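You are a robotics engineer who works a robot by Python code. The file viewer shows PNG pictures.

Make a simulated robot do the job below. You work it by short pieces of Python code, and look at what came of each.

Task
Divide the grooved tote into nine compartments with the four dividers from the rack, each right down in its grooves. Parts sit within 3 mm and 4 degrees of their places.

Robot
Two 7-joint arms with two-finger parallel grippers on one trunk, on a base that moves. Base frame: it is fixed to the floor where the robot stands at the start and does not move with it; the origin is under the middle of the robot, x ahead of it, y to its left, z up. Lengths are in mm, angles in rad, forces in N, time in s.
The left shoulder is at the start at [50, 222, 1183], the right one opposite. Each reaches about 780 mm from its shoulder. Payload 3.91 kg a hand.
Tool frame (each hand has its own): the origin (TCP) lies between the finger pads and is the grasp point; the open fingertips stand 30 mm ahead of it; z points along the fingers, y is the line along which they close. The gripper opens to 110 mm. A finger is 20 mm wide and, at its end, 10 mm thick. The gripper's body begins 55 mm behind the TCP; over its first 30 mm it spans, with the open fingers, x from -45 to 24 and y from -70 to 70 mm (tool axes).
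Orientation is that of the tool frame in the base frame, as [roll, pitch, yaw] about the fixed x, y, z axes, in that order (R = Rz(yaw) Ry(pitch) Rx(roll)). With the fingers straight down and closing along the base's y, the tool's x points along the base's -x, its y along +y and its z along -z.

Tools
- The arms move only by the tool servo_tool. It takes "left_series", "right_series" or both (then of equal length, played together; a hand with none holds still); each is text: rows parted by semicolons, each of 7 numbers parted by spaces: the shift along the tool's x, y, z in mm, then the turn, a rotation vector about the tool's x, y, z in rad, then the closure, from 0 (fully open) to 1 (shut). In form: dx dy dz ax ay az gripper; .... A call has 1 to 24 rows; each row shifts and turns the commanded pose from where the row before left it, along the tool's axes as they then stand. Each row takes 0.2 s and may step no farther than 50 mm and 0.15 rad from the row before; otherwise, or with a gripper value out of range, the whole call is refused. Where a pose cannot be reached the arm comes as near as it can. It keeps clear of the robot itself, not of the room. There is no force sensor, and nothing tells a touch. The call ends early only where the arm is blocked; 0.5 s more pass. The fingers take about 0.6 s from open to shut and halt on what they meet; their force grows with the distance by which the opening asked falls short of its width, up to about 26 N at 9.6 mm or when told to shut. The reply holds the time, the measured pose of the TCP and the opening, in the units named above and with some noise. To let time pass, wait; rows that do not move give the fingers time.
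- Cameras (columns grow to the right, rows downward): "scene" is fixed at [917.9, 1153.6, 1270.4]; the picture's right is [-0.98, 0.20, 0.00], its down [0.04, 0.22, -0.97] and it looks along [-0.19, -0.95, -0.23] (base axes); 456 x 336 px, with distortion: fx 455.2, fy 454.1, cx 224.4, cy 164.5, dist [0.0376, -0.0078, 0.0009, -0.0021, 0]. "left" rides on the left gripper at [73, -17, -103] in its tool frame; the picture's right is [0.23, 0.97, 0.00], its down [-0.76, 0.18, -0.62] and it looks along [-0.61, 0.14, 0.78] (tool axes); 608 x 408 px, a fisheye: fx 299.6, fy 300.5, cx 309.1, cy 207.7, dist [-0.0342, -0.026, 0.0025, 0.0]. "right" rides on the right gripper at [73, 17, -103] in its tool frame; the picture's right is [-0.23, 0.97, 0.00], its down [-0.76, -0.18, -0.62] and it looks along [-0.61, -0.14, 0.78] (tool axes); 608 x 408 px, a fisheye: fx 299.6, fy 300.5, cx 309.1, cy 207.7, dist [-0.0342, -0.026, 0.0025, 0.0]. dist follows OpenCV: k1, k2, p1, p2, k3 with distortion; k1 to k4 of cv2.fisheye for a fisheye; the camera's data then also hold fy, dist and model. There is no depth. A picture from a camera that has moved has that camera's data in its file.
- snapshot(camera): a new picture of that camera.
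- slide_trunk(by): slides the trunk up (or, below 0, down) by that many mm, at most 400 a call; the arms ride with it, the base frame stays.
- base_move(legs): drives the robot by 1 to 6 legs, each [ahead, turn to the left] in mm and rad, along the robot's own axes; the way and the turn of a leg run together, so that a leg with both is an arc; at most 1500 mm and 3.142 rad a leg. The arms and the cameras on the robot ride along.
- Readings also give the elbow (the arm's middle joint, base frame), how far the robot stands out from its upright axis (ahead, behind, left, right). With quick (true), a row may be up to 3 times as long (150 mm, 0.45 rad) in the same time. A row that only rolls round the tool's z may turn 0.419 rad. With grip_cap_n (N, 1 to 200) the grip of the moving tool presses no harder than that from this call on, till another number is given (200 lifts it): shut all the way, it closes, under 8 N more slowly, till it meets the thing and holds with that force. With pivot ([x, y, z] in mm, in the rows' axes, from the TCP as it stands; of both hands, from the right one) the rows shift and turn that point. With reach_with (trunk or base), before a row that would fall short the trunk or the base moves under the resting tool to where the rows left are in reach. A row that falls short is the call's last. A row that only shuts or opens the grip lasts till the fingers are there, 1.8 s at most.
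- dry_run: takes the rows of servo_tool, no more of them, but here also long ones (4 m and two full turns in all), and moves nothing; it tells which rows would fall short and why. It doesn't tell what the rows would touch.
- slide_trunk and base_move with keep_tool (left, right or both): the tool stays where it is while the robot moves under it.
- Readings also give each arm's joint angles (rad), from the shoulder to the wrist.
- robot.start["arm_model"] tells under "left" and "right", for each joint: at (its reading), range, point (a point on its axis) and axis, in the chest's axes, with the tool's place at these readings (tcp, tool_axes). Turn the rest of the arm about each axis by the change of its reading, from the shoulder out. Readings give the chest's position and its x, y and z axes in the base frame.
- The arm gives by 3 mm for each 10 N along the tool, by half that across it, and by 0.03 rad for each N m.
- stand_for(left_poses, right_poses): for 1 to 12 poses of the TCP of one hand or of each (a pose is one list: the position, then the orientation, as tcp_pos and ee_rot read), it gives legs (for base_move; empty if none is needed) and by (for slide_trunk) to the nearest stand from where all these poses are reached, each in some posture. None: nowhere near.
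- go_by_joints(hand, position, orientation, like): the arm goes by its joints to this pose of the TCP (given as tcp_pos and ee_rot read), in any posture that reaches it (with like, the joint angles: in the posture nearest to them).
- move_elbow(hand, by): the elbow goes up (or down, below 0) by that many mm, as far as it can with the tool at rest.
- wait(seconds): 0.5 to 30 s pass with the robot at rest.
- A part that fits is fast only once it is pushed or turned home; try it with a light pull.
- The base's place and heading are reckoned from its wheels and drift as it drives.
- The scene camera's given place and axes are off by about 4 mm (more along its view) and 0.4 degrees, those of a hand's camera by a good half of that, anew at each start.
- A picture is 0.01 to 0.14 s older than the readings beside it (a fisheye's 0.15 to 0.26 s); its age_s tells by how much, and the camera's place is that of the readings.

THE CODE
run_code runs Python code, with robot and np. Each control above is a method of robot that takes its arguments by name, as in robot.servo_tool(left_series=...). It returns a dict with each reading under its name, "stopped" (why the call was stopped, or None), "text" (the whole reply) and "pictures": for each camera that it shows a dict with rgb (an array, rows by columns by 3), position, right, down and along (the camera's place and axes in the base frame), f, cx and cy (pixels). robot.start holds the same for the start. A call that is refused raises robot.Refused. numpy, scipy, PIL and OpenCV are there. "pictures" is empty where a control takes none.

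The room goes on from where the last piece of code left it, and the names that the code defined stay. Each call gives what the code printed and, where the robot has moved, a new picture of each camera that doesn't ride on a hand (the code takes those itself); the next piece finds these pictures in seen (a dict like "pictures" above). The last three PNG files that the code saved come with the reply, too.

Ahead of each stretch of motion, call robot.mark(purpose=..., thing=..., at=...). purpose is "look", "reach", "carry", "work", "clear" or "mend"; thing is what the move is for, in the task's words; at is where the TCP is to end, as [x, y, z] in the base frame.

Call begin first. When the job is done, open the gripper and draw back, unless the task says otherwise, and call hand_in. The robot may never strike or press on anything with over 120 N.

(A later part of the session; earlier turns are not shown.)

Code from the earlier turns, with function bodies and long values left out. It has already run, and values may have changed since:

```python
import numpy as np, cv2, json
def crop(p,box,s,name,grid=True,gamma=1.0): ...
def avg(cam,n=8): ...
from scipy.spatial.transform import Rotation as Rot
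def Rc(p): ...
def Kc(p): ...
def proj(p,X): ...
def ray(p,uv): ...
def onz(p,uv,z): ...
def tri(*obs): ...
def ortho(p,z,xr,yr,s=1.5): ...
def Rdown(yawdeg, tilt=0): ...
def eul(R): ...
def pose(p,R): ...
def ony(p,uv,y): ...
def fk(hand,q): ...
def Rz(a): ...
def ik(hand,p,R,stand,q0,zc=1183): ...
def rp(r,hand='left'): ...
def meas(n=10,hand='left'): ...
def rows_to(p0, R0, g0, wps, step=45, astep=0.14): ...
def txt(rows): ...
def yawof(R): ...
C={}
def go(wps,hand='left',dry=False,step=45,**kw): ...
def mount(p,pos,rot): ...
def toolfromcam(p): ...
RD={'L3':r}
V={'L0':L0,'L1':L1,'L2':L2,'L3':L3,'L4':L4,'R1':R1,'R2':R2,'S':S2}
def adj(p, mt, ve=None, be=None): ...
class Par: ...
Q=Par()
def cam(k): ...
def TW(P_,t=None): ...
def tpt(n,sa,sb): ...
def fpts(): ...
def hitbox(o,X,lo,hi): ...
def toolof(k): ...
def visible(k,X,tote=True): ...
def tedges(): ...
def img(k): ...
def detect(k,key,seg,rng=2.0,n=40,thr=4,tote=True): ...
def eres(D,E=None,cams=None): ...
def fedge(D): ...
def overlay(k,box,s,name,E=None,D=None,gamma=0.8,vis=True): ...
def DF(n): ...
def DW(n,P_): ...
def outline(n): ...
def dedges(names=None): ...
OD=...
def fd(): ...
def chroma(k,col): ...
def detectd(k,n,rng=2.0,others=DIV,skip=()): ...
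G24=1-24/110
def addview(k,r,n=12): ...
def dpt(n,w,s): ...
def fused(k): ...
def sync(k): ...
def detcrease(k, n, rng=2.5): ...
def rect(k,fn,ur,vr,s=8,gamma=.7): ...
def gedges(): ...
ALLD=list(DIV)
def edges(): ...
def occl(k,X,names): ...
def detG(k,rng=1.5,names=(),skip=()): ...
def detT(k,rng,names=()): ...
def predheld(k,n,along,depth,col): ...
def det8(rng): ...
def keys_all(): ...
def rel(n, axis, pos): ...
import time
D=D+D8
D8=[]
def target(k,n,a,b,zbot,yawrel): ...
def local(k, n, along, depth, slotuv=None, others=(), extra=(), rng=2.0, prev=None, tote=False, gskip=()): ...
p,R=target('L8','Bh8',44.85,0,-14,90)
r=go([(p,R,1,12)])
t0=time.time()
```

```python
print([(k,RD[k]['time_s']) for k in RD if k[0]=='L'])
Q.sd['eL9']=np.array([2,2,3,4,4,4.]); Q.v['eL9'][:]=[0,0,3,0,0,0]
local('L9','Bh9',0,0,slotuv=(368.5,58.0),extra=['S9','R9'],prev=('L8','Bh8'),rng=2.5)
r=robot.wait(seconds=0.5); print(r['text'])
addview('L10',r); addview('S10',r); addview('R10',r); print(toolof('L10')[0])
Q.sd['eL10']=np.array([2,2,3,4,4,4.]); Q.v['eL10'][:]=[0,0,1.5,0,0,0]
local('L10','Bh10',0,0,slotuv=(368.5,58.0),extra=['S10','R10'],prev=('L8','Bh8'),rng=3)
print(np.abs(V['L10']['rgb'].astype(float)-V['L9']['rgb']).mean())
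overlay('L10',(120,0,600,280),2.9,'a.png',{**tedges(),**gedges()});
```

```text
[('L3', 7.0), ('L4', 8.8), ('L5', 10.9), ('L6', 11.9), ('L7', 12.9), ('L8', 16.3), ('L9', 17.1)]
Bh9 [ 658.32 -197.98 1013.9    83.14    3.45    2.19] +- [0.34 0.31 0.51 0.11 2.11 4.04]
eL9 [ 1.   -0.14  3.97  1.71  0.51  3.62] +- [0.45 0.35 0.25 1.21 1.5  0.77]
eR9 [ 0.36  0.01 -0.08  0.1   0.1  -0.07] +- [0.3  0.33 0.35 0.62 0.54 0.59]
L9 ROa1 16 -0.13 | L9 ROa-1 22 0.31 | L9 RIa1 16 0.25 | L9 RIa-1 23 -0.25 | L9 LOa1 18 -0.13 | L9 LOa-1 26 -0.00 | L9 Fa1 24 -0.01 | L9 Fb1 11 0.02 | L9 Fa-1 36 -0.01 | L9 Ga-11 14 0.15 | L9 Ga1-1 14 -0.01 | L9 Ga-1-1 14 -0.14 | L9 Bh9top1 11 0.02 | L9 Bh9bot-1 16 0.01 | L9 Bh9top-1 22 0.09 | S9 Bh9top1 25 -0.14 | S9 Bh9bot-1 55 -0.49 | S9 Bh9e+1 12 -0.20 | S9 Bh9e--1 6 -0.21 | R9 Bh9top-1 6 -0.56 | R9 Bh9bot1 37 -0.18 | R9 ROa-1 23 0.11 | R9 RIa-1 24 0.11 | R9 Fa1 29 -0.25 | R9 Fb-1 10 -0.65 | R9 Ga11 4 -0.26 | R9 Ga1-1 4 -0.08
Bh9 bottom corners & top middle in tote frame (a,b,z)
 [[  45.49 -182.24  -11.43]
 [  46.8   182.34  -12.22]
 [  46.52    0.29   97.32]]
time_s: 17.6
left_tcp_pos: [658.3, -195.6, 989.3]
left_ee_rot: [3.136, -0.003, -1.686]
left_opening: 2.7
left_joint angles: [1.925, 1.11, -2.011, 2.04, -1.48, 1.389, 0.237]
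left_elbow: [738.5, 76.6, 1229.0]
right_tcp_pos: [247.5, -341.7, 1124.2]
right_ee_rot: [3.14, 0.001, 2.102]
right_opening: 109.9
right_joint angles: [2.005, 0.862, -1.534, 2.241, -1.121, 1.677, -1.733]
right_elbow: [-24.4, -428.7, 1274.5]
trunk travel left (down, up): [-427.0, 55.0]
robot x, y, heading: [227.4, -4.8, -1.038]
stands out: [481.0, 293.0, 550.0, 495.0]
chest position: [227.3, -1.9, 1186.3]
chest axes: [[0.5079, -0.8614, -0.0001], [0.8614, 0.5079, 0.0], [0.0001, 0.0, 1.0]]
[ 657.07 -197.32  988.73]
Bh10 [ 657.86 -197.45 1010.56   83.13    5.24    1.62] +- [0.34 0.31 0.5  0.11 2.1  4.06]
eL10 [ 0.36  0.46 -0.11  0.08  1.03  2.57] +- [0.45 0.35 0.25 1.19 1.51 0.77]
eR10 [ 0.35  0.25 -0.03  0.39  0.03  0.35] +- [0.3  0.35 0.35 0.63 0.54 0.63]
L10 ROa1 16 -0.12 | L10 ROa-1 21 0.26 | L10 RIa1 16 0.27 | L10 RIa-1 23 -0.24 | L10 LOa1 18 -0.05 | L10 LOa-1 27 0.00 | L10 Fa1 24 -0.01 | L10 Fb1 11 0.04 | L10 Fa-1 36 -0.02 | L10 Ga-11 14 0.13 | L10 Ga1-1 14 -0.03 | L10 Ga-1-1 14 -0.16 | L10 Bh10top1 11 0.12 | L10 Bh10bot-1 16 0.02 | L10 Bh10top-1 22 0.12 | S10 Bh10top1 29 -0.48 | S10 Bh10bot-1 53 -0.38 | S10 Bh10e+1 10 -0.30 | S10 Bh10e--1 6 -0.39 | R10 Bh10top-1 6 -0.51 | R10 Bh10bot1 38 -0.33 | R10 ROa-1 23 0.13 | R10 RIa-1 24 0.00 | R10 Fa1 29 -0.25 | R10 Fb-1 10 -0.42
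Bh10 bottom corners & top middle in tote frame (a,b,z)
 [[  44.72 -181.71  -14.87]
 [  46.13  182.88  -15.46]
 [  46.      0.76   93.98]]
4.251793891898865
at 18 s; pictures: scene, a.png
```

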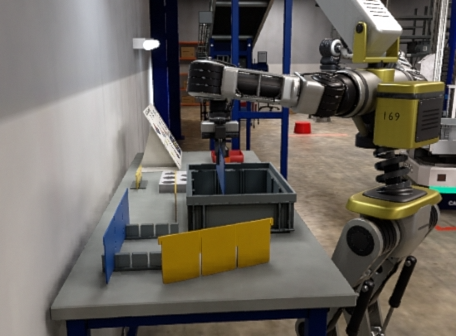

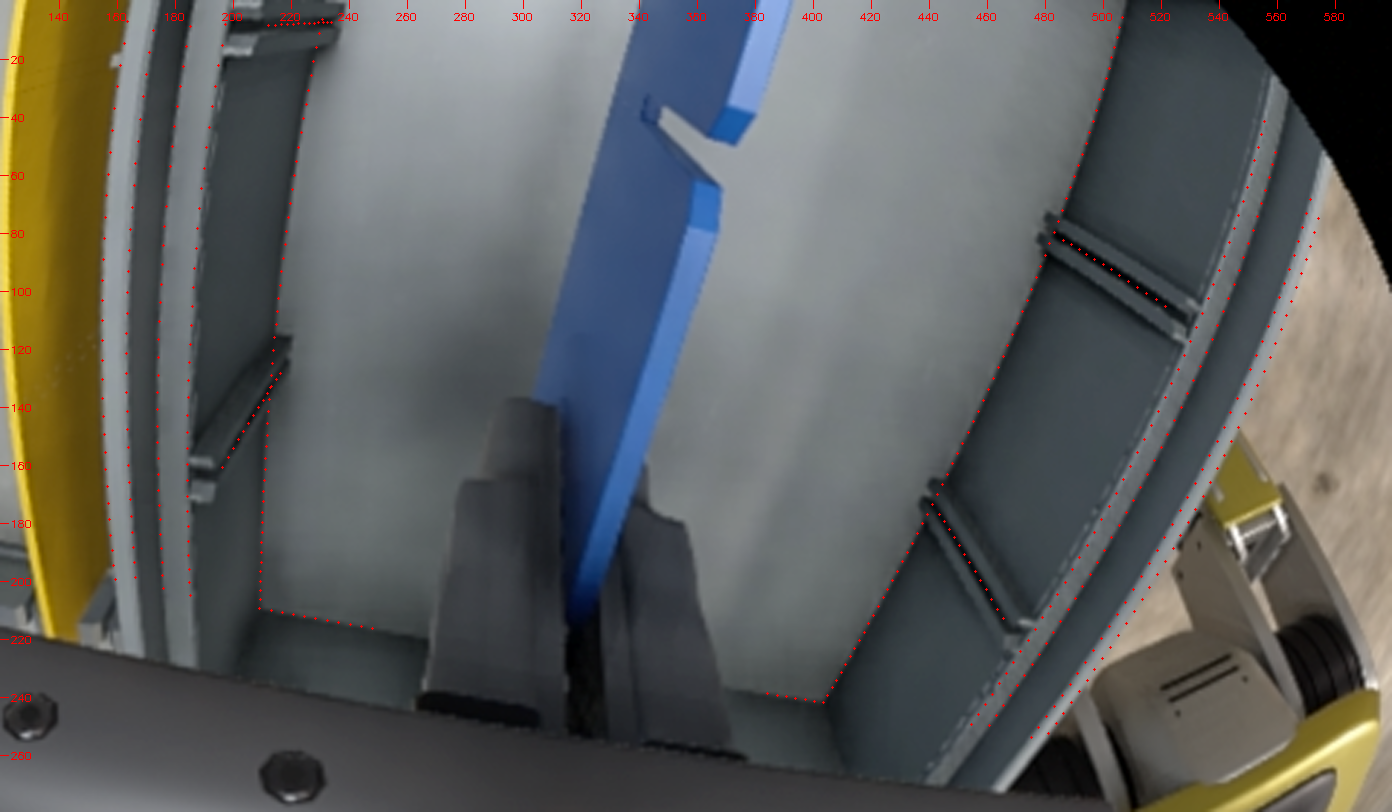

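```python
def still(n=1): 
    return n
_go=go
def go(wps,hand='left',dry=False,step=45,hold=1,**kw):
    if not dry: wps=list(wps)+[wps[-1][:3]]*hold
    return _go(wps,hand,dry,step,**kw)
def views(i,r,sd=(1,1,1,2,2,2.5)):
    addview('L%d'%i,r); addview('S%d'%i,r); addview('R%d'%i,r); Q.sd['eL%d'%i]=np.array(sd,float); print('tcp',fused('L%d'%i)[0],yawof(fused('L%d'%i)[1]))
sync('L10')
Q.v['Bh10'][4]=3.5
p,R=target('L10','Bh10',44.85,0,-33,90); print(p,yawof(R),R[:2,2]*1000)
p0=C['left'][0]
r=go([((p[0],p[1],p0[2]-3),R,1),(p,R,1,8)])
views(11,r)
local('L11','Bh11',0,0,slotuv=(368.5,58.0),extra=['S11','R11'],prev=('L10','Bh10'))
crop(V['L11'],(330,20,410,100),8,'a.png',gamma=.8)
overlay('S11',(180,130,300,240),8,'b.png',{**dedges(['Bh11']),**tedges()});
overlay('R11',(480,130,608,230),8,'c.png',{**dedges(['Bh11']),**gedges()},vis=False);
```

```text
from [ 657.36 -196.27  989.27] yaw 263.334 tilt mrad [-6.36 -2.69]
[ 656.2  -196.87  971.44] 263.55544776807864 [-2.68 -1.51]
4 rows; stopped: None | tcp [ 655.5 -196.   971.5] err [-0.7   0.87  0.06] roterr mrad [-1.87 -5.92  1.29] open 2.7 q [1.883, 1.1, -2.028, 2.047, -1.531, 1.347, 0.267] chest z 1186.3
tcp [ 655.3  -196.12  971.41] 263.68687750566744
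Bh11 [ 655.89 -197.81  994.79   83.56   -3.3     1.39] +- [0.3  0.28 0.49 0.11 1.96 4.02]
eL11 [-0.24 -0.47  1.41 -0.6   1.53  1.69] +- [0.39 0.31 0.21 1.26 1.35 0.74]
eR11 [ 0.36  0.24 -0.08  0.38  0.09  0.32] +- [0.3  0.35 0.35 0.63 0.54 0.62]
L11 ROa1 15 -0.11 | L11 ROa-1 17 0.42 | L11 RIa1 15 0.27 | L11 RIa-1 19 -0.27 | L11 LOa1 17 -0.10 | L11 LOa-1 23 -0.04 | L11 Fa1 24 -0.10 | L11 Fa-1 36 -0.06 | L11 Ga-11 14 0.14 | L11 Ga1-1 14 -0.05 | L11 Ga-1-1 14 -0.05 | L11 Bh11top1 11 0.16 | L11 Bh11bot-1 16 -0.01 | L11 Bh11top-1 22 0.12 | S11 Bh11top1 9 -0.50 | S11 Bh11bot-1 45 -0.30 | S11 Bh11e+1 10 -0.04 | S11 Bh11e--1 6 -0.76 | R11 Bh11top-1 10 -0.56 | R11 Bh11bot1 40 -0.28 | R11 ROa-1 23 0.12 | R11 RIa-1 24 0.12 | R11 Fa1 28 -0.26 | R11 Fb-1 8 -0.32
Bh11 bottom corners & top middle in tote frame (a,b,z)
 [[  45.11 -182.26  -30.69]
 [  43.78  182.32  -31.2 ]
 [  44.09    0.18   78.21]]
at 19 s; pictures: scene, a.png, b.png, c.png
```

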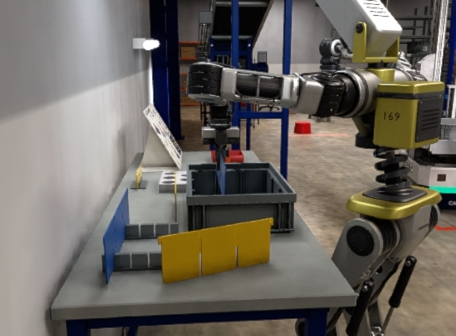

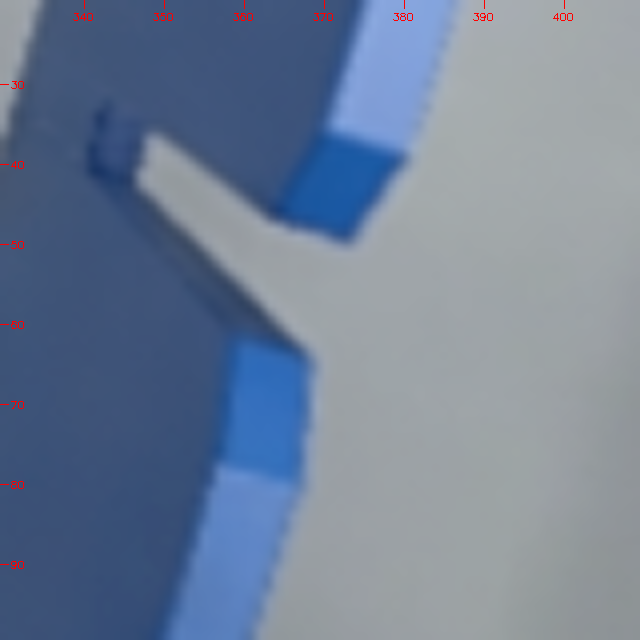

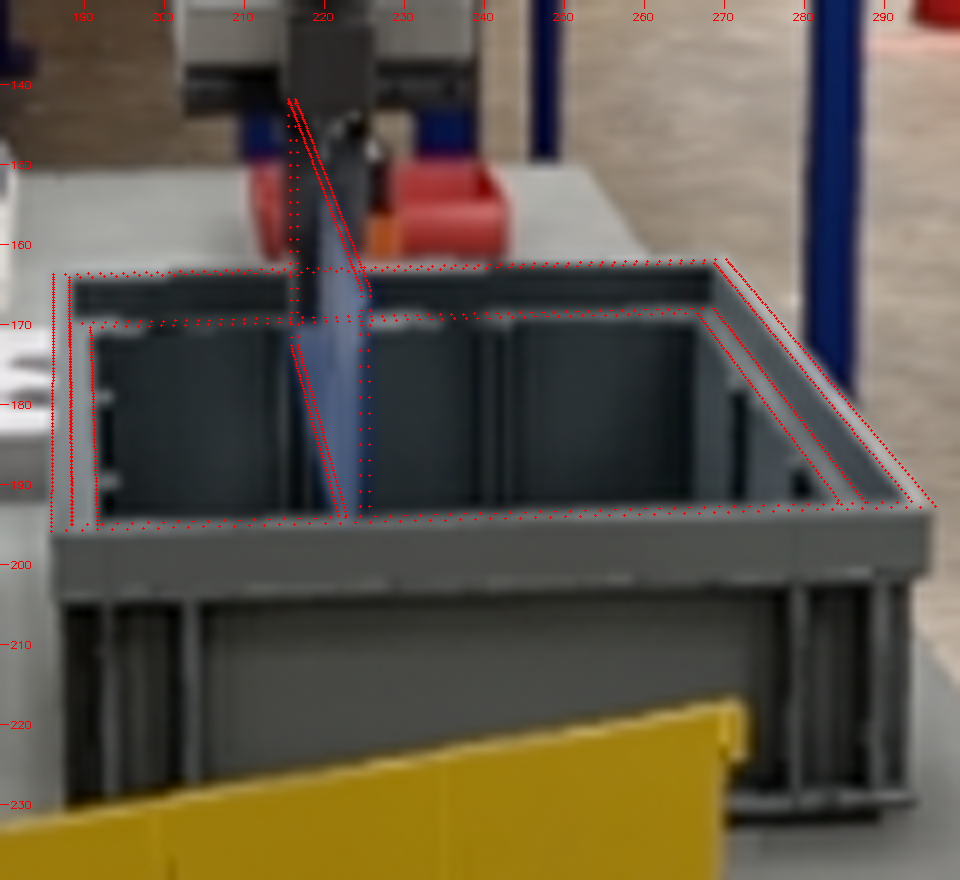

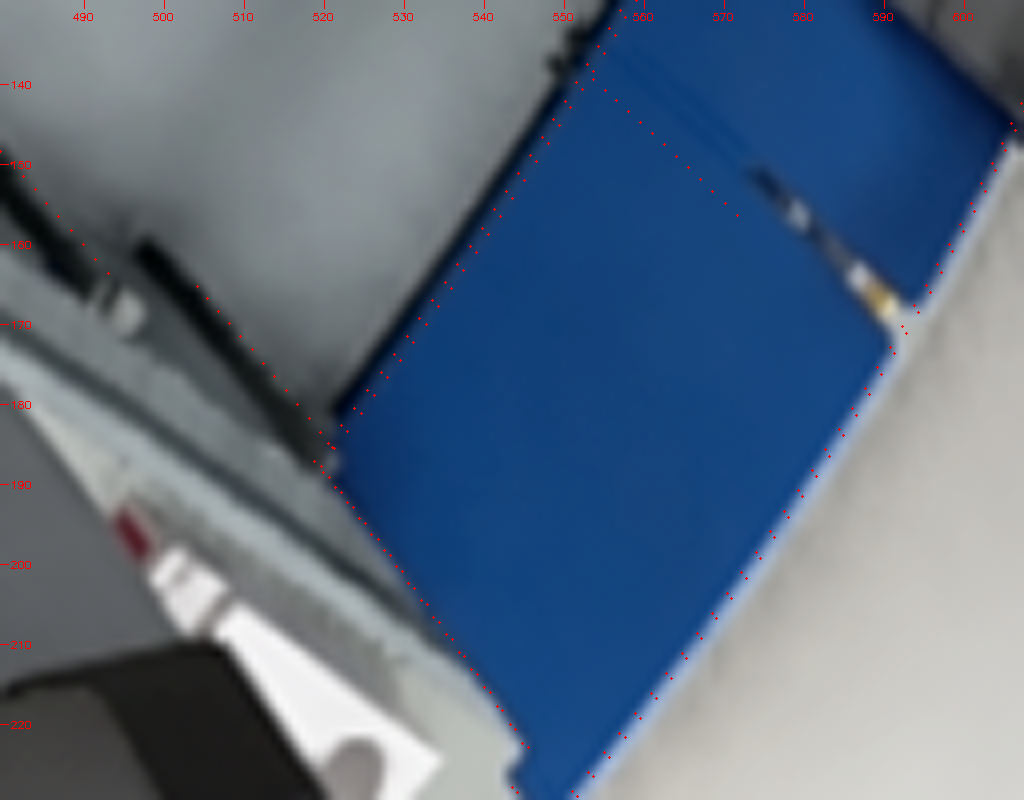

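```python
sync('L11'); p0,R0,_=C['left']
R=Rot.from_rotvec([0,0.002,-0.002]).as_matrix()@R0
p=np.array([p0[0]+0.6,p0[1]-0.2,888.4])
r=go([((p[0],p[1],902),R,1,18),(p,R,1,7)],hold=2)
views(12,r)
local('L12','Bh12',0,0,slotuv=(368.5,58.0),extra=['R12'],prev=('L11','Bh11'),rng=3)
crop(V['L12'],(330,20,410,100),8,'a.png',gamma=.8)
overlay('L12',(60,0,608,280),2.5,'b.png',{**dedges(['Bh12']),**tedges()});
overlay('R12',(480,110,608,230),8,'c.png',{**dedges(['Bh12']),**gedges()},vis=False);
```

```text
from [ 655.3  -196.12  971.41] yaw 263.687 tilt mrad [ 3.16 -3.35]
8 rows; stopped: None | tcp [ 656.1 -195.7  893.3] err [0.2  0.62 4.9 ] roterr mrad [3.76 4.73 0.97] open 2.7 q [1.714, 1.044, -2.114, 1.977, -1.67, 1.157, 0.288] chest z 1186.5
tcp [ 656.05 -195.73  892.65] 263.60549910169726
Bh12 [ 656.51 -196.98  913.96   83.5     3.55    1.13] +- [0.31 0.21 0.5  0.13 4.81 3.69]
eL12 [-0.56 -0.08  0.13 -0.63  0.34  4.44] +- [0.42 0.22 0.2  1.43 1.5  0.73]
eR12 [ 0.83 -0.16  0.41 -0.09 -0.78 -0.26] +- [0.29 0.34 0.34 0.65 0.52 0.61]
L12 ROa1 6 -0.53 | L12 ROa-1 6 1.05 | L12 RIa1 6 0.37 | L12 RIa-1 6 -0.13 | L12 LOa1 10 0.04 | L12 LOa-1 8 -0.06 | L12 Fa1 16 -0.10 | L12 Fa-1 25 0.05 | L12 Ga-11 6 0.21 | L12 Ga1-1 14 0.08 | L12 Ga-1-1 14 0.05 | L12 Bh12top1 11 0.03 | L12 Bh12top-1 22 0.11 | R12 Bh12top-1 28 -0.15 | R12 Bh12bot1 42 -0.07 | R12 ROa1 7 -0.41 | R12 ROa-1 23 0.24 | R12 RIa1 10 0.09 | R12 RIa-1 24 0.11 | R12 LOa1 13 -0.03 | R12 Ga1-1 6 -0.10
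Bh12 bottom corners & top middle in tote frame (a,b,z)
 [[  44.7  -181.34 -111.56]
 [  43.74  183.24 -111.97]
 [  44.61    1.07   -2.62]]
at 20 s; pictures: scene, a.png, b.png, c.png
```

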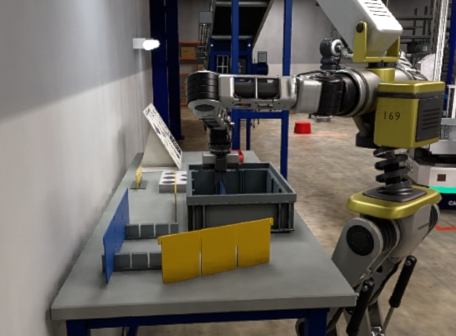

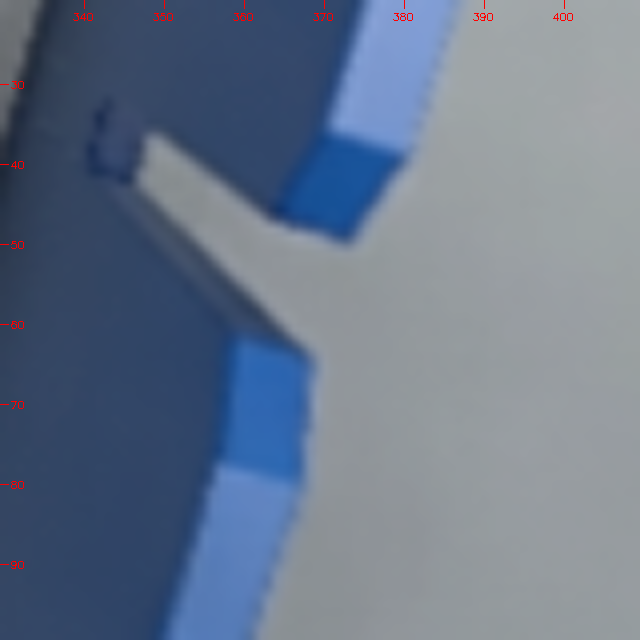

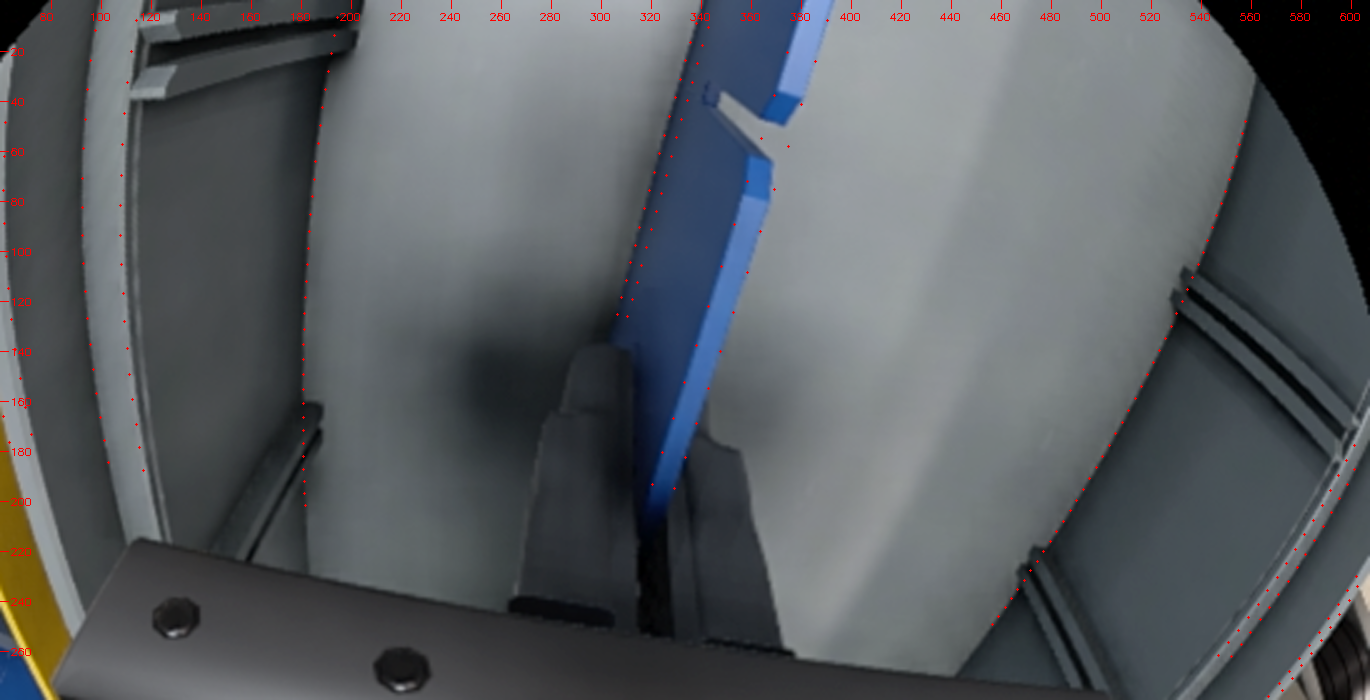

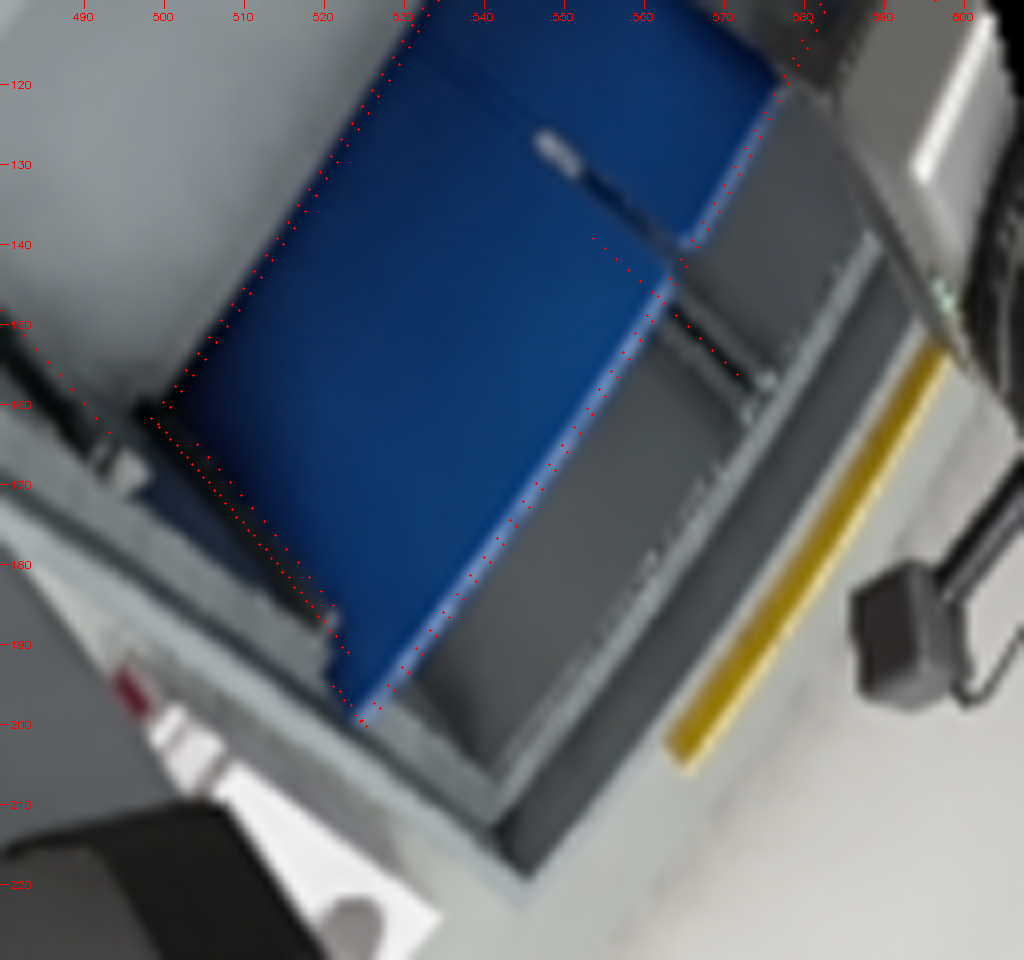

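```python
p,R=fused('L12'); C['left']=(np.array([p[0],p[1],888.4]),R,1.0)
bdir=Rz(np.radians(Q.v['tote'][2]))[:,1]
p1=np.array([p[0],p[1],891.5])-bdir*0.9
robot.mark(purpose="clear",thing="first blue divider",at=[float(p[0]),float(p[1]),975])
r=go([(p1,R,1.0),(p1,R,1.0),(p1,R,G24),(p1+[0,0,70],R,G24,36)],hold=0)
addview('L13',r,6)
R2_=Rdown(263.3)
robot.mark(purpose="reach",thing="second blue divider in the rack",at=[961.9,50.7,895])
wps=[((690,-170,990),R2_,G24,50),((935,28,990),R2_,G24,50),((961.9,50.7,958),R2_,G24,50),((961.9,50.7,895.3),R2_,G24,25)]
p_,R_=fused('L13'); print(p_)
C['left']=(np.array([p_[0],p_[1],C['left'][0][2]]),R_,G24)
go(wps,dry=True)
crop(V['L13'],(60,0,608,280),2.5,'a.png',gamma=.8)
```

```text
5 rows; stopped: None | tcp [ 655.9 -197.4  962.7] err [-0.05 -0.78  1.2 ] roterr mrad [ 0.08 -0.05  0.4 ] open 23.9 q [1.892, 1.089, -2.066, 2.039, -1.527, 1.316, 0.262] chest z 1182.8
[ 655.77 -197.56  962.34]
13 every row is in reach
at 22 s; pictures: scene, a.png
```

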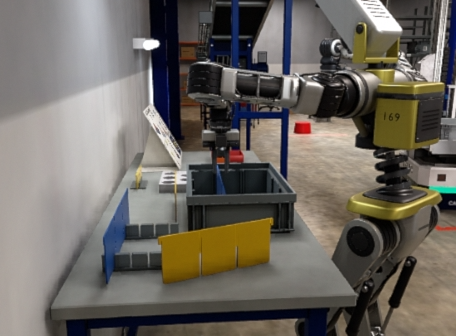

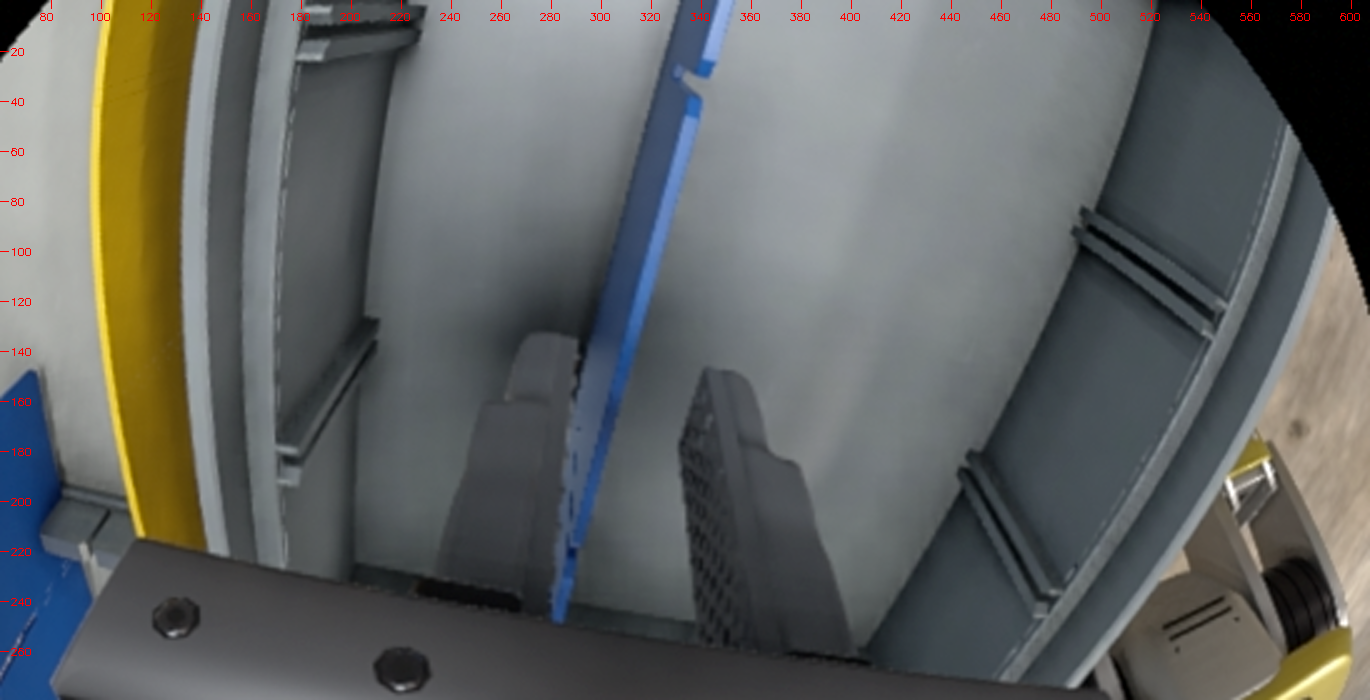

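```python
wps=[((690,-170,992),R2_,G24,50),((940,33,995),R2_,G24,50),((961.9,50.7,972),R2_,G24,50),((961.9,50.7,895.3),R2_,G24,26)]
r=go(wps,hold=2)
views(14,r)
overlay('L14',(200,0,560,280),3.7,'a.png',dedges(['B2','Y1']));
crop(V['L14'],(330,20,410,100),8,'b.png',gamma=.8);
```

```text
15 rows; stopped: None | tcp [962.4  51.6 896.5] err [0.5 0.9 1.2] roterr mrad [-0.07 -0.59 -3.27] open 23.9 q [1.607, 1.475, -2.026, 1.035, -1.344, 1.215, -1.136] chest z 1188.9
tcp [962.37  52.19 895.73] 263.12577194261985
at 25 s; pictures: scene, a.png, b.png
```

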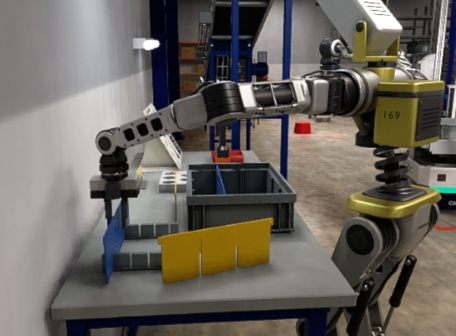

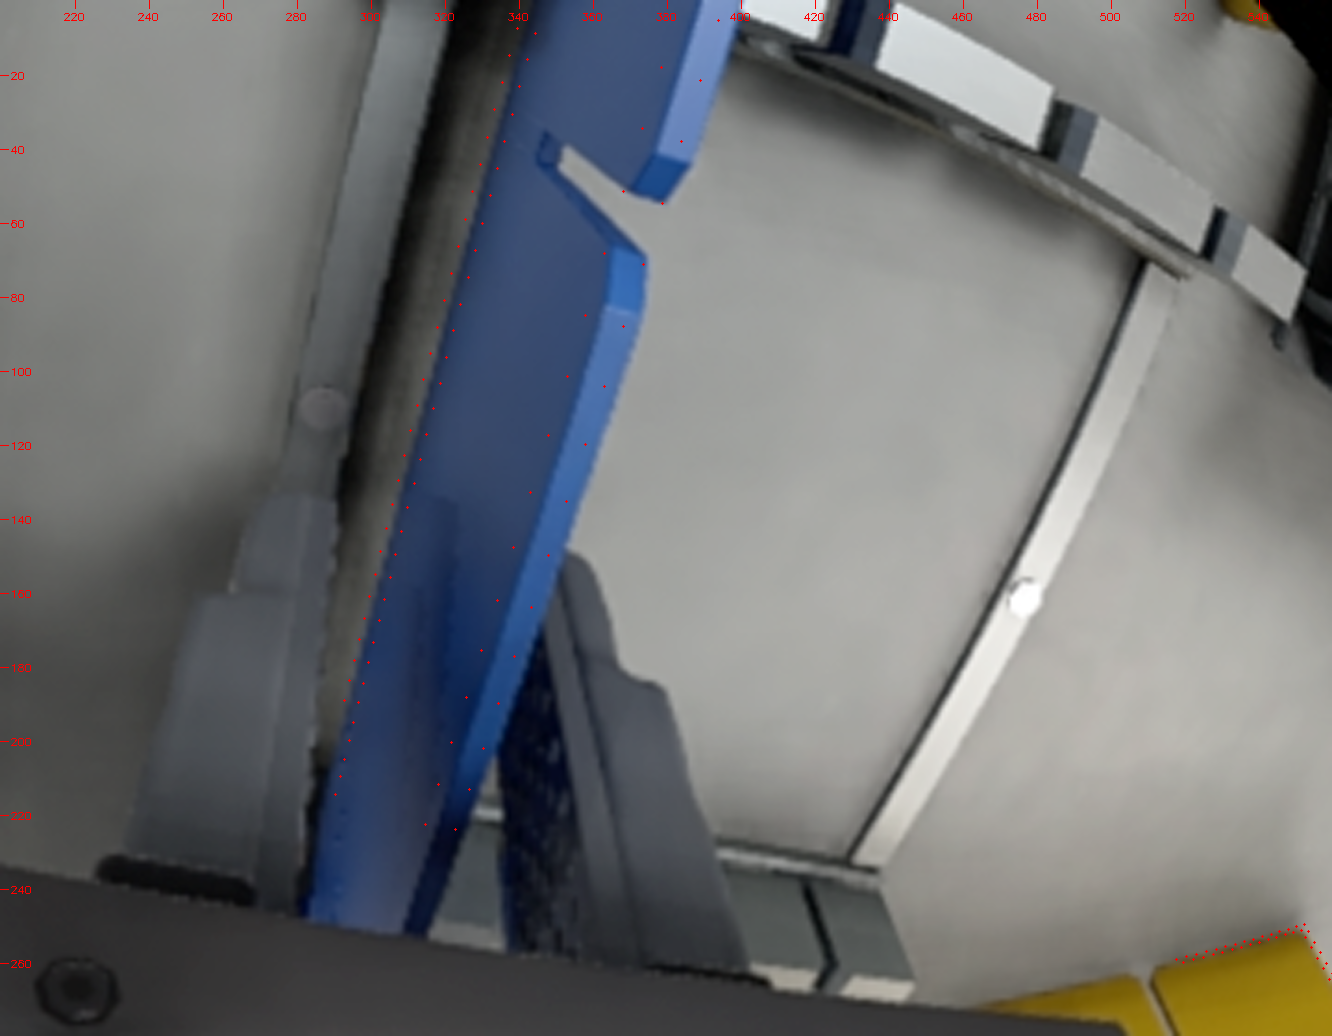

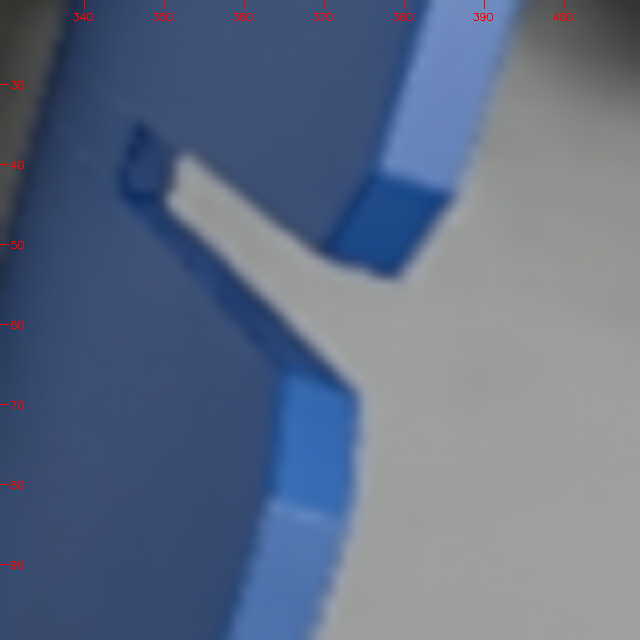

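```python
sync('L14'); p,R,g=C['left']
p1=p+R[:,1]*1.5
r=go([(p1,R,0.88),(p1,R,1.0)],hold=0)
addview('L15',r,6); print(fused('L15')[0],yawof(fused('L15')[1]))
crop(V['L15'],(330,20,410,100),8,'a.png',gamma=.8);
```

```text
from [962.37  52.19 895.73] yaw 263.126 tilt mrad [0.56 0.38]
2 rows; stopped: None | tcp [961.4  51.8 895.3] err [ 0.52 -0.57 -0.43] roterr mrad [1.79 1.9  1.78] open 2.6 q [1.607, 1.478, -2.026, 1.042, -1.346, 1.216, -1.131] chest z 1188.9
[960.66  52.17 895.55] 263.2485473219981
at 26 s; pictures: scene, a.png
```

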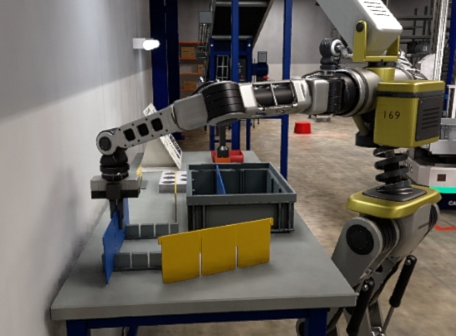

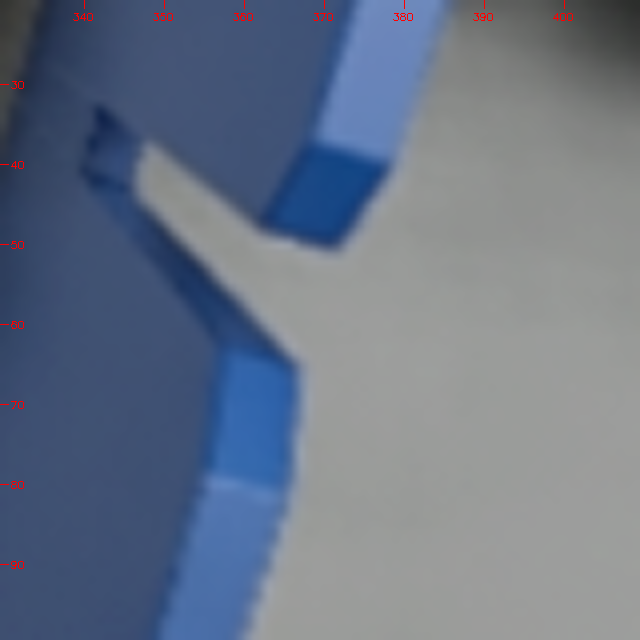

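```python
sync('L15'); p,R,g=C['left']
Rt=Rdown(263.4); tgt=TW([-44.85,1.0,0])[0]; print(tgt)
wps=[(p+[0,0,25],R,1,25),(p+[0,0,85],R,1,35),((950,42,1020),Rt,1),((912,12,1040),Rt,1,50),((604,-165,1040),Rt,1,50),((tgt[0]+5,tgt[1]+3,1028),Rt,1),((tgt[0],tgt[1],1012),Rt,1),((tgt[0],tgt[1],994.5),Rt,1)]
go(wps,dry=True)
robot.mark(purpose="carry",thing="second blue divider",at=[float(tgt[0]),float(tgt[1]),893])
r=go(wps,hold=2)
views(16,r)
Q.v['B1'][:]=Q.v['Bh12']; Q.v['B1'][:2]-=bdir[:2]*0.9; Q.m['B1']=Q.v['B1'].copy()
crop(V['L16'],(330,20,410,100),8,'a.png',gamma=.8);
local('L16','Bh16',0,0,slotuv=(367,59.3),extra=['S16','R16'],prev=('L10','Bh10'),others=['B1'],rng=3)
overlay('L16',(60,0,608,280),2.5,'b.png',{**dedges(['Bh16','B1']),**tedges(),**gedges()});
overlay('R16',(460,100,608,230),7,'c.png',{**dedges(['Bh16']),**gedges()},vis=False);
```

```text
from [960.66  52.17 895.55] yaw 263.249 tilt mrad [-3.08  1.41]
[ 567.65 -186.69  916.58]
17 every row is in reach
19 rows; stopped: None | tcp [ 566.6 -187.7  994.2] err [-1.05 -1.01 -0.3 ] roterr mrad [-0.07 -0.59 -5.01] open 2.6 q [1.756, 1.007, -1.801, 2.269, -1.543, 1.45, 0.595] chest z 1189.2
tcp [ 566.58 -187.26  993.91] 263.1146659689594
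Bh16 [ 567.6  -188.28 1014.67   82.89    0.31   -0.65] +- [0.23 0.28 0.46 0.12 1.64 4.36]
eL16 [-0.08 -0.75 -0.78 -0.18  1.45  1.22] +- [0.31 0.29 0.14 1.02 1.04 0.71]
eR16 [ 0.71 -0.08  0.42 -0.07 -0.84 -0.07] +- [0.3  0.4  0.34 0.69 0.55 0.68]
L16 ROa1 15 -0.27 | L16 ROa-1 23 0.05 | L16 RIa1 17 0.24 | L16 RIa-1 22 -0.20 | L16 LOa1 20 -0.01 | L16 LOa-1 26 0.05 | L16 Fa1 25 -0.01 | L16 Fb1 12 0.03 | L16 Fa-1 19 0.02 | L16 Ga11 14 -0.06 | L16 Ga1-1 14 -0.14 | L16 Ga-1-1 14 -0.09 | L16 Bh16top1 11 0.03 | L16 Bh16bot-1 16 0.01 | L16 Bh16top-1 21 0.04 | L16 B1top-1 26 0.15 | L16 B1bot1 5 0.24 | S16 Bh16top1 29 -0.49 | S16 Bh16bot-1 58 -0.41 | S16 Bh16e+1 13 -0.32 | S16 Bh16e--1 14 -0.29 | R16 Bh16top-1 14 -0.05 | R16 ROa-1 23 0.18 | R16 RIa1 10 -0.12 | R16 RIa-1 24 0.05
Bh16 bottom corners & top middle in tote frame (a,b,z)
 [[ -46.21 -182.8   -11.18]
 [ -43.28  181.77  -10.94]
 [ -44.71   -0.59   98.09]]
at 30 s; pictures: scene, a.png, b.png, c.png
```

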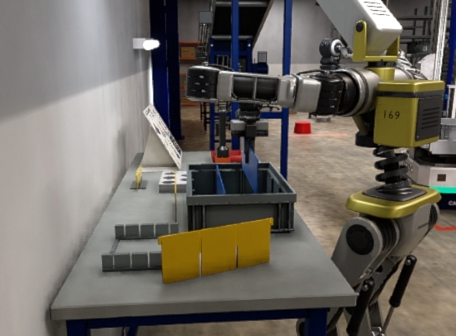

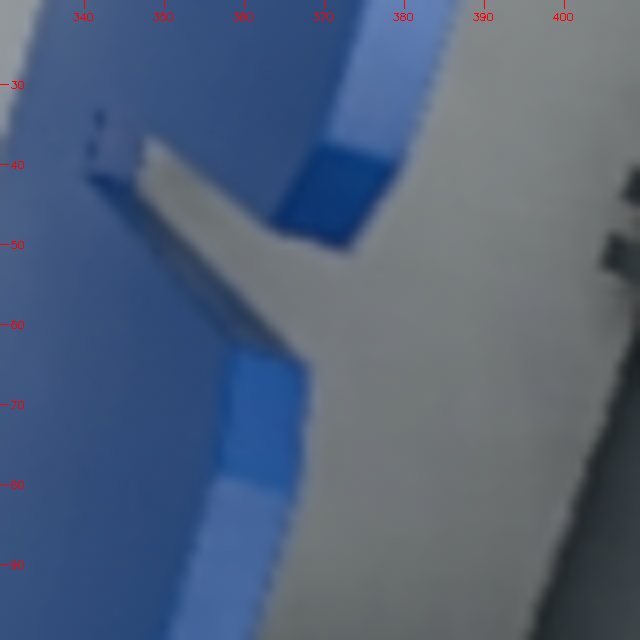

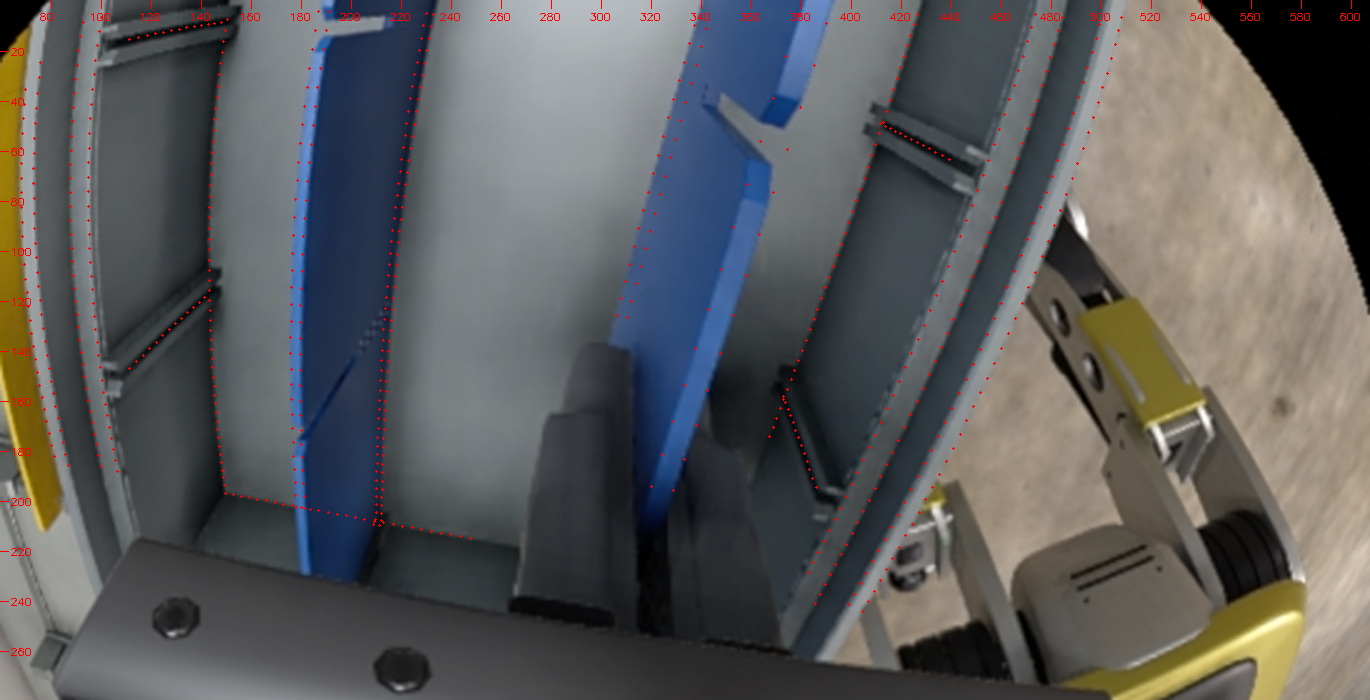

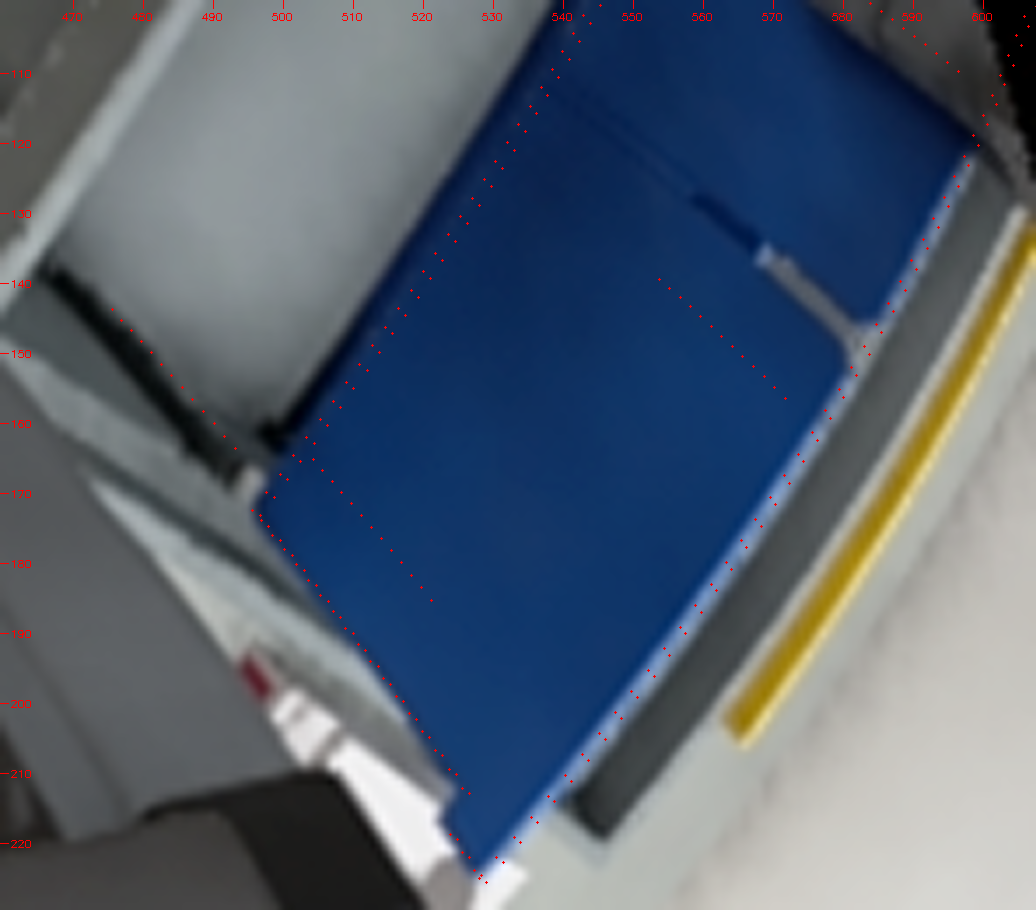

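```python
sync('L16')
p,R=target('L16','Bh16',-44.85,0,-33,90); print(p,yawof(R),R[:2,2]*1000)
p0=C['left'][0]
r=go([((p[0],p[1],p0[2]-5),R,1),(p,R,1,9)],hold=2)
views(17,r)
local('L17','Bh17',0,0,slotuv=(368.0,59.3),extra=['S17','R17'],prev=('L16','Bh16'),others=['B1'])
crop(V['L17'],(330,20,410,100),8,'a.png',gamma=.8)
overlay('R17',(460,100,608,230),7,'c.png',{**dedges(['Bh17']),**gedges()},vis=False);
```

```text
from [ 566.58 -187.26  993.91] yaw 263.115 tilt mrad [-0.46 -0.63]
[ 566.51 -186.69  971.97] 263.5753290936375 [-0.23 -1.32]
5 rows; stopped: None | tcp [ 567.9 -186.8  970.7] err [ 1.39 -0.11 -1.27] roterr mrad [ 1.27 -0.63  0.93] open 2.6 q [1.703, 1.002, -1.831, 2.265, -1.611, 1.412, 0.614] chest z 1189.2
tcp [ 567.14 -186.44  970.12] 263.56174034578873
Bh17 [ 567.18 -187.27  991.9    83.38   -0.18    1.16] +- [0.21 0.27 0.4  0.11 1.63 3.6 ]
eL17 [ 0.13 -0.65  0.83  0.96  3.94  2.75] +- [0.29 0.29 0.13 1.27 1.01 0.74]
eR17 [ 0.88 -0.1   0.23 -0.1  -0.61 -0.09] +- [0.29 0.4  0.34 0.69 0.52 0.68]
L17 ROa1 11 -0.30 | L17 ROa-1 21 0.18 | L17 RIa1 13 0.20 | L17 RIa-1 21 -0.23 | L17 LOa1 17 -0.04 | L17 LOa-1 23 0.02 | L17 Fa1 26 -0.11 | L17 Fa-1 19 -0.02 | L17 Ga11 14 -0.01 | L17 Ga1-1 14 -0.16 | L17 Ga-1-1 14 -0.01 | L17 Bh17top1 11 0.04 | L17 Bh17bot-1 16 -0.07 | L17 Bh17top-1 20 0.17 | L17 B1top-1 22 0.28 | S17 Bh17top1 31 -0.23 | S17 Bh17bot-1 44 -0.40 | S17 Bh17e+1 9 -0.38 | S17 Bh17e--1 14 -0.15 | R17 Bh17top-1 21 -0.37 | R17 Bh17bot1 42 -0.25 | R17 ROa1 7 -0.52 | R17 ROa-1 23 0.25 | R17 RIa1 10 0.11 | R17 RIa-1 24 0.12 | R17 LOa1 14 -0.14
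Bh17 bottom corners & top middle in tote frame (a,b,z)
 [[ -45.12 -182.04  -33.62]
 [ -45.33  182.54  -34.04]
 [ -45.25    0.38   75.32]]
at 31 s; pictures: scene, a.png, c.png
```

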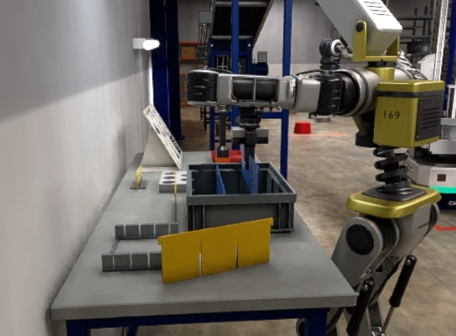

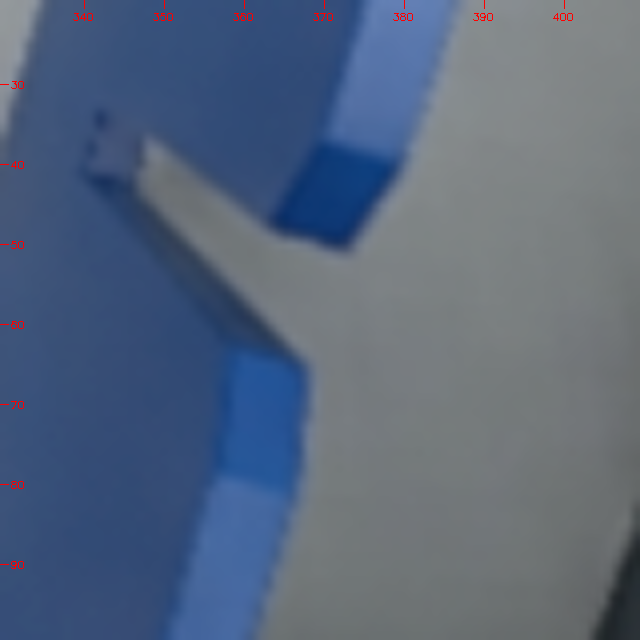

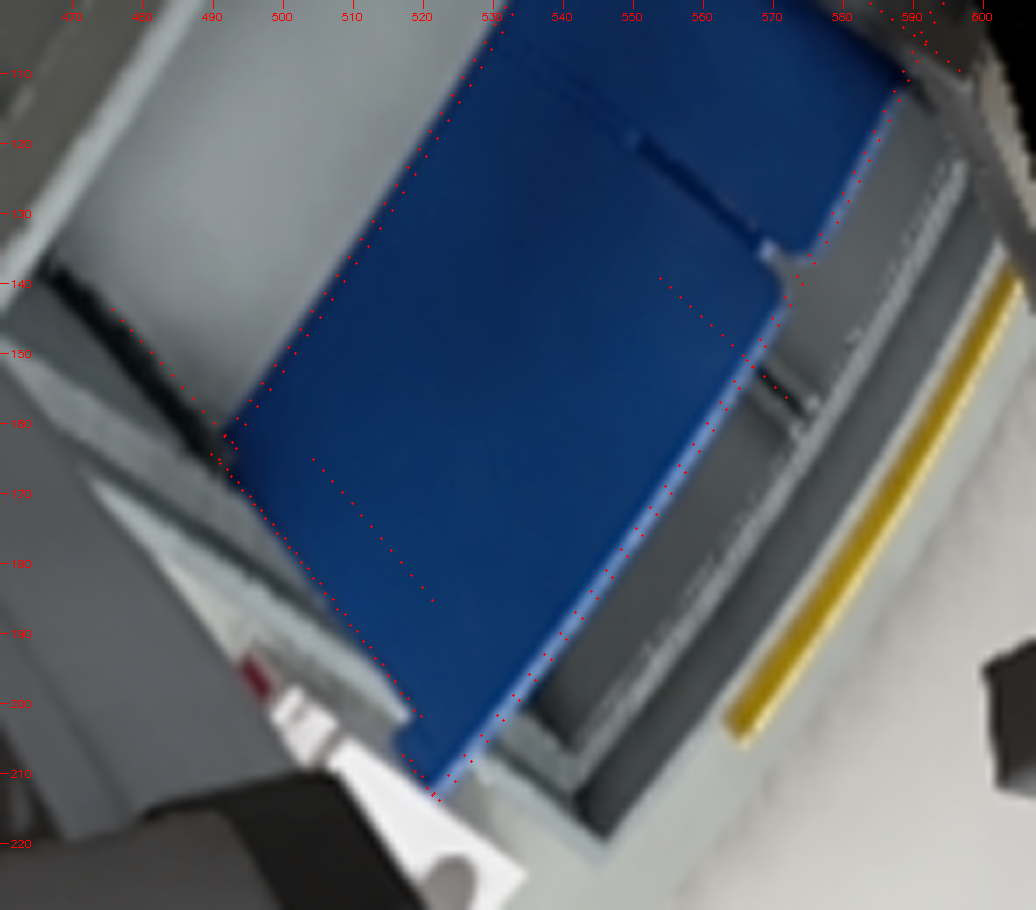

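```python
sync('L17'); p0,R,_=C['left']
p=np.array([p0[0]+0.2,p0[1],889.0])-bdir*0.7
r=go([((p[0],p[1],902),R,1,18),(p,R,1,7)],hold=2)
views(18,r)
local('L18','Bh18',0,0,slotuv=(368.0,59.3),extra=['R18'],prev=('L17','Bh17'),others=['B1'],rng=3)
overlay('L18',(60,0,608,280),2.5,'b.png',{**dedges(['Bh18','B1']),**tedges()});
overlay('R18',(450,90,608,230),7,'c.png',{**dedges(['Bh18','B1'])},vis=False);
```

```text
from [ 567.14 -186.44  970.12] yaw 263.562 tilt mrad [ 0.96 -1.02]
8 rows; stopped: None | tcp [ 568.7 -187.1  894. ] err [1.44 0.03 5.  ] roterr mrad [ 0.85 -0.62  1.17] open 2.6 q [1.515, 0.956, -1.916, 2.189, -1.833, 1.274, 0.63] chest z 1189.4
tcp [ 567.88 -188.09  893.54] 263.60521382737136
Bh18 [ 568.19 -189.16  913.71   83.46   -2.87    1.6 ] +- [0.21 0.29 0.53 0.13 5.29 3.37]
eL18 [ 0.31  0.55 -0.59  0.14  2.45  1.88] +- [0.26 0.33 0.11 1.51 1.18 1.6 ]
eR18 [ 0.68 -0.09  0.4  -0.01 -0.84 -0.17] +- [0.29 0.34 0.34 0.65 0.53 0.6 ]
L18 ROa-1 7 1.12 | L18 RIa-1 10 -0.02 | L18 LOa1 3 -0.15 | L18 LOa-1 13 -0.00 | L18 Fa-1 20 -0.22 | L18 Ga-1-1 4 -0.03 | L18 Bh18top1 11 0.01 | L18 Bh18top-1 20 0.12 | L18 B1top-1 11 0.21 | R18 Bh18top-1 5 -0.04 | R18 Bh18bot1 15 -0.06 | R18 ROa1 9 -0.37 | R18 ROa-1 23 0.30 | R18 RIa1 7 0.13 | R18 RIa-1 24 0.05 | R18 LOa1 10 0.19 | R18 Ga1-1 6 -0.01
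Bh18 bottom corners & top middle in tote frame (a,b,z)
 [[ -43.36 -183.85 -111.73]
 [ -44.06  180.73 -112.31]
 [ -44.03   -1.39   -2.87]]
at 33 s; pictures: scene, b.png, c.png
```

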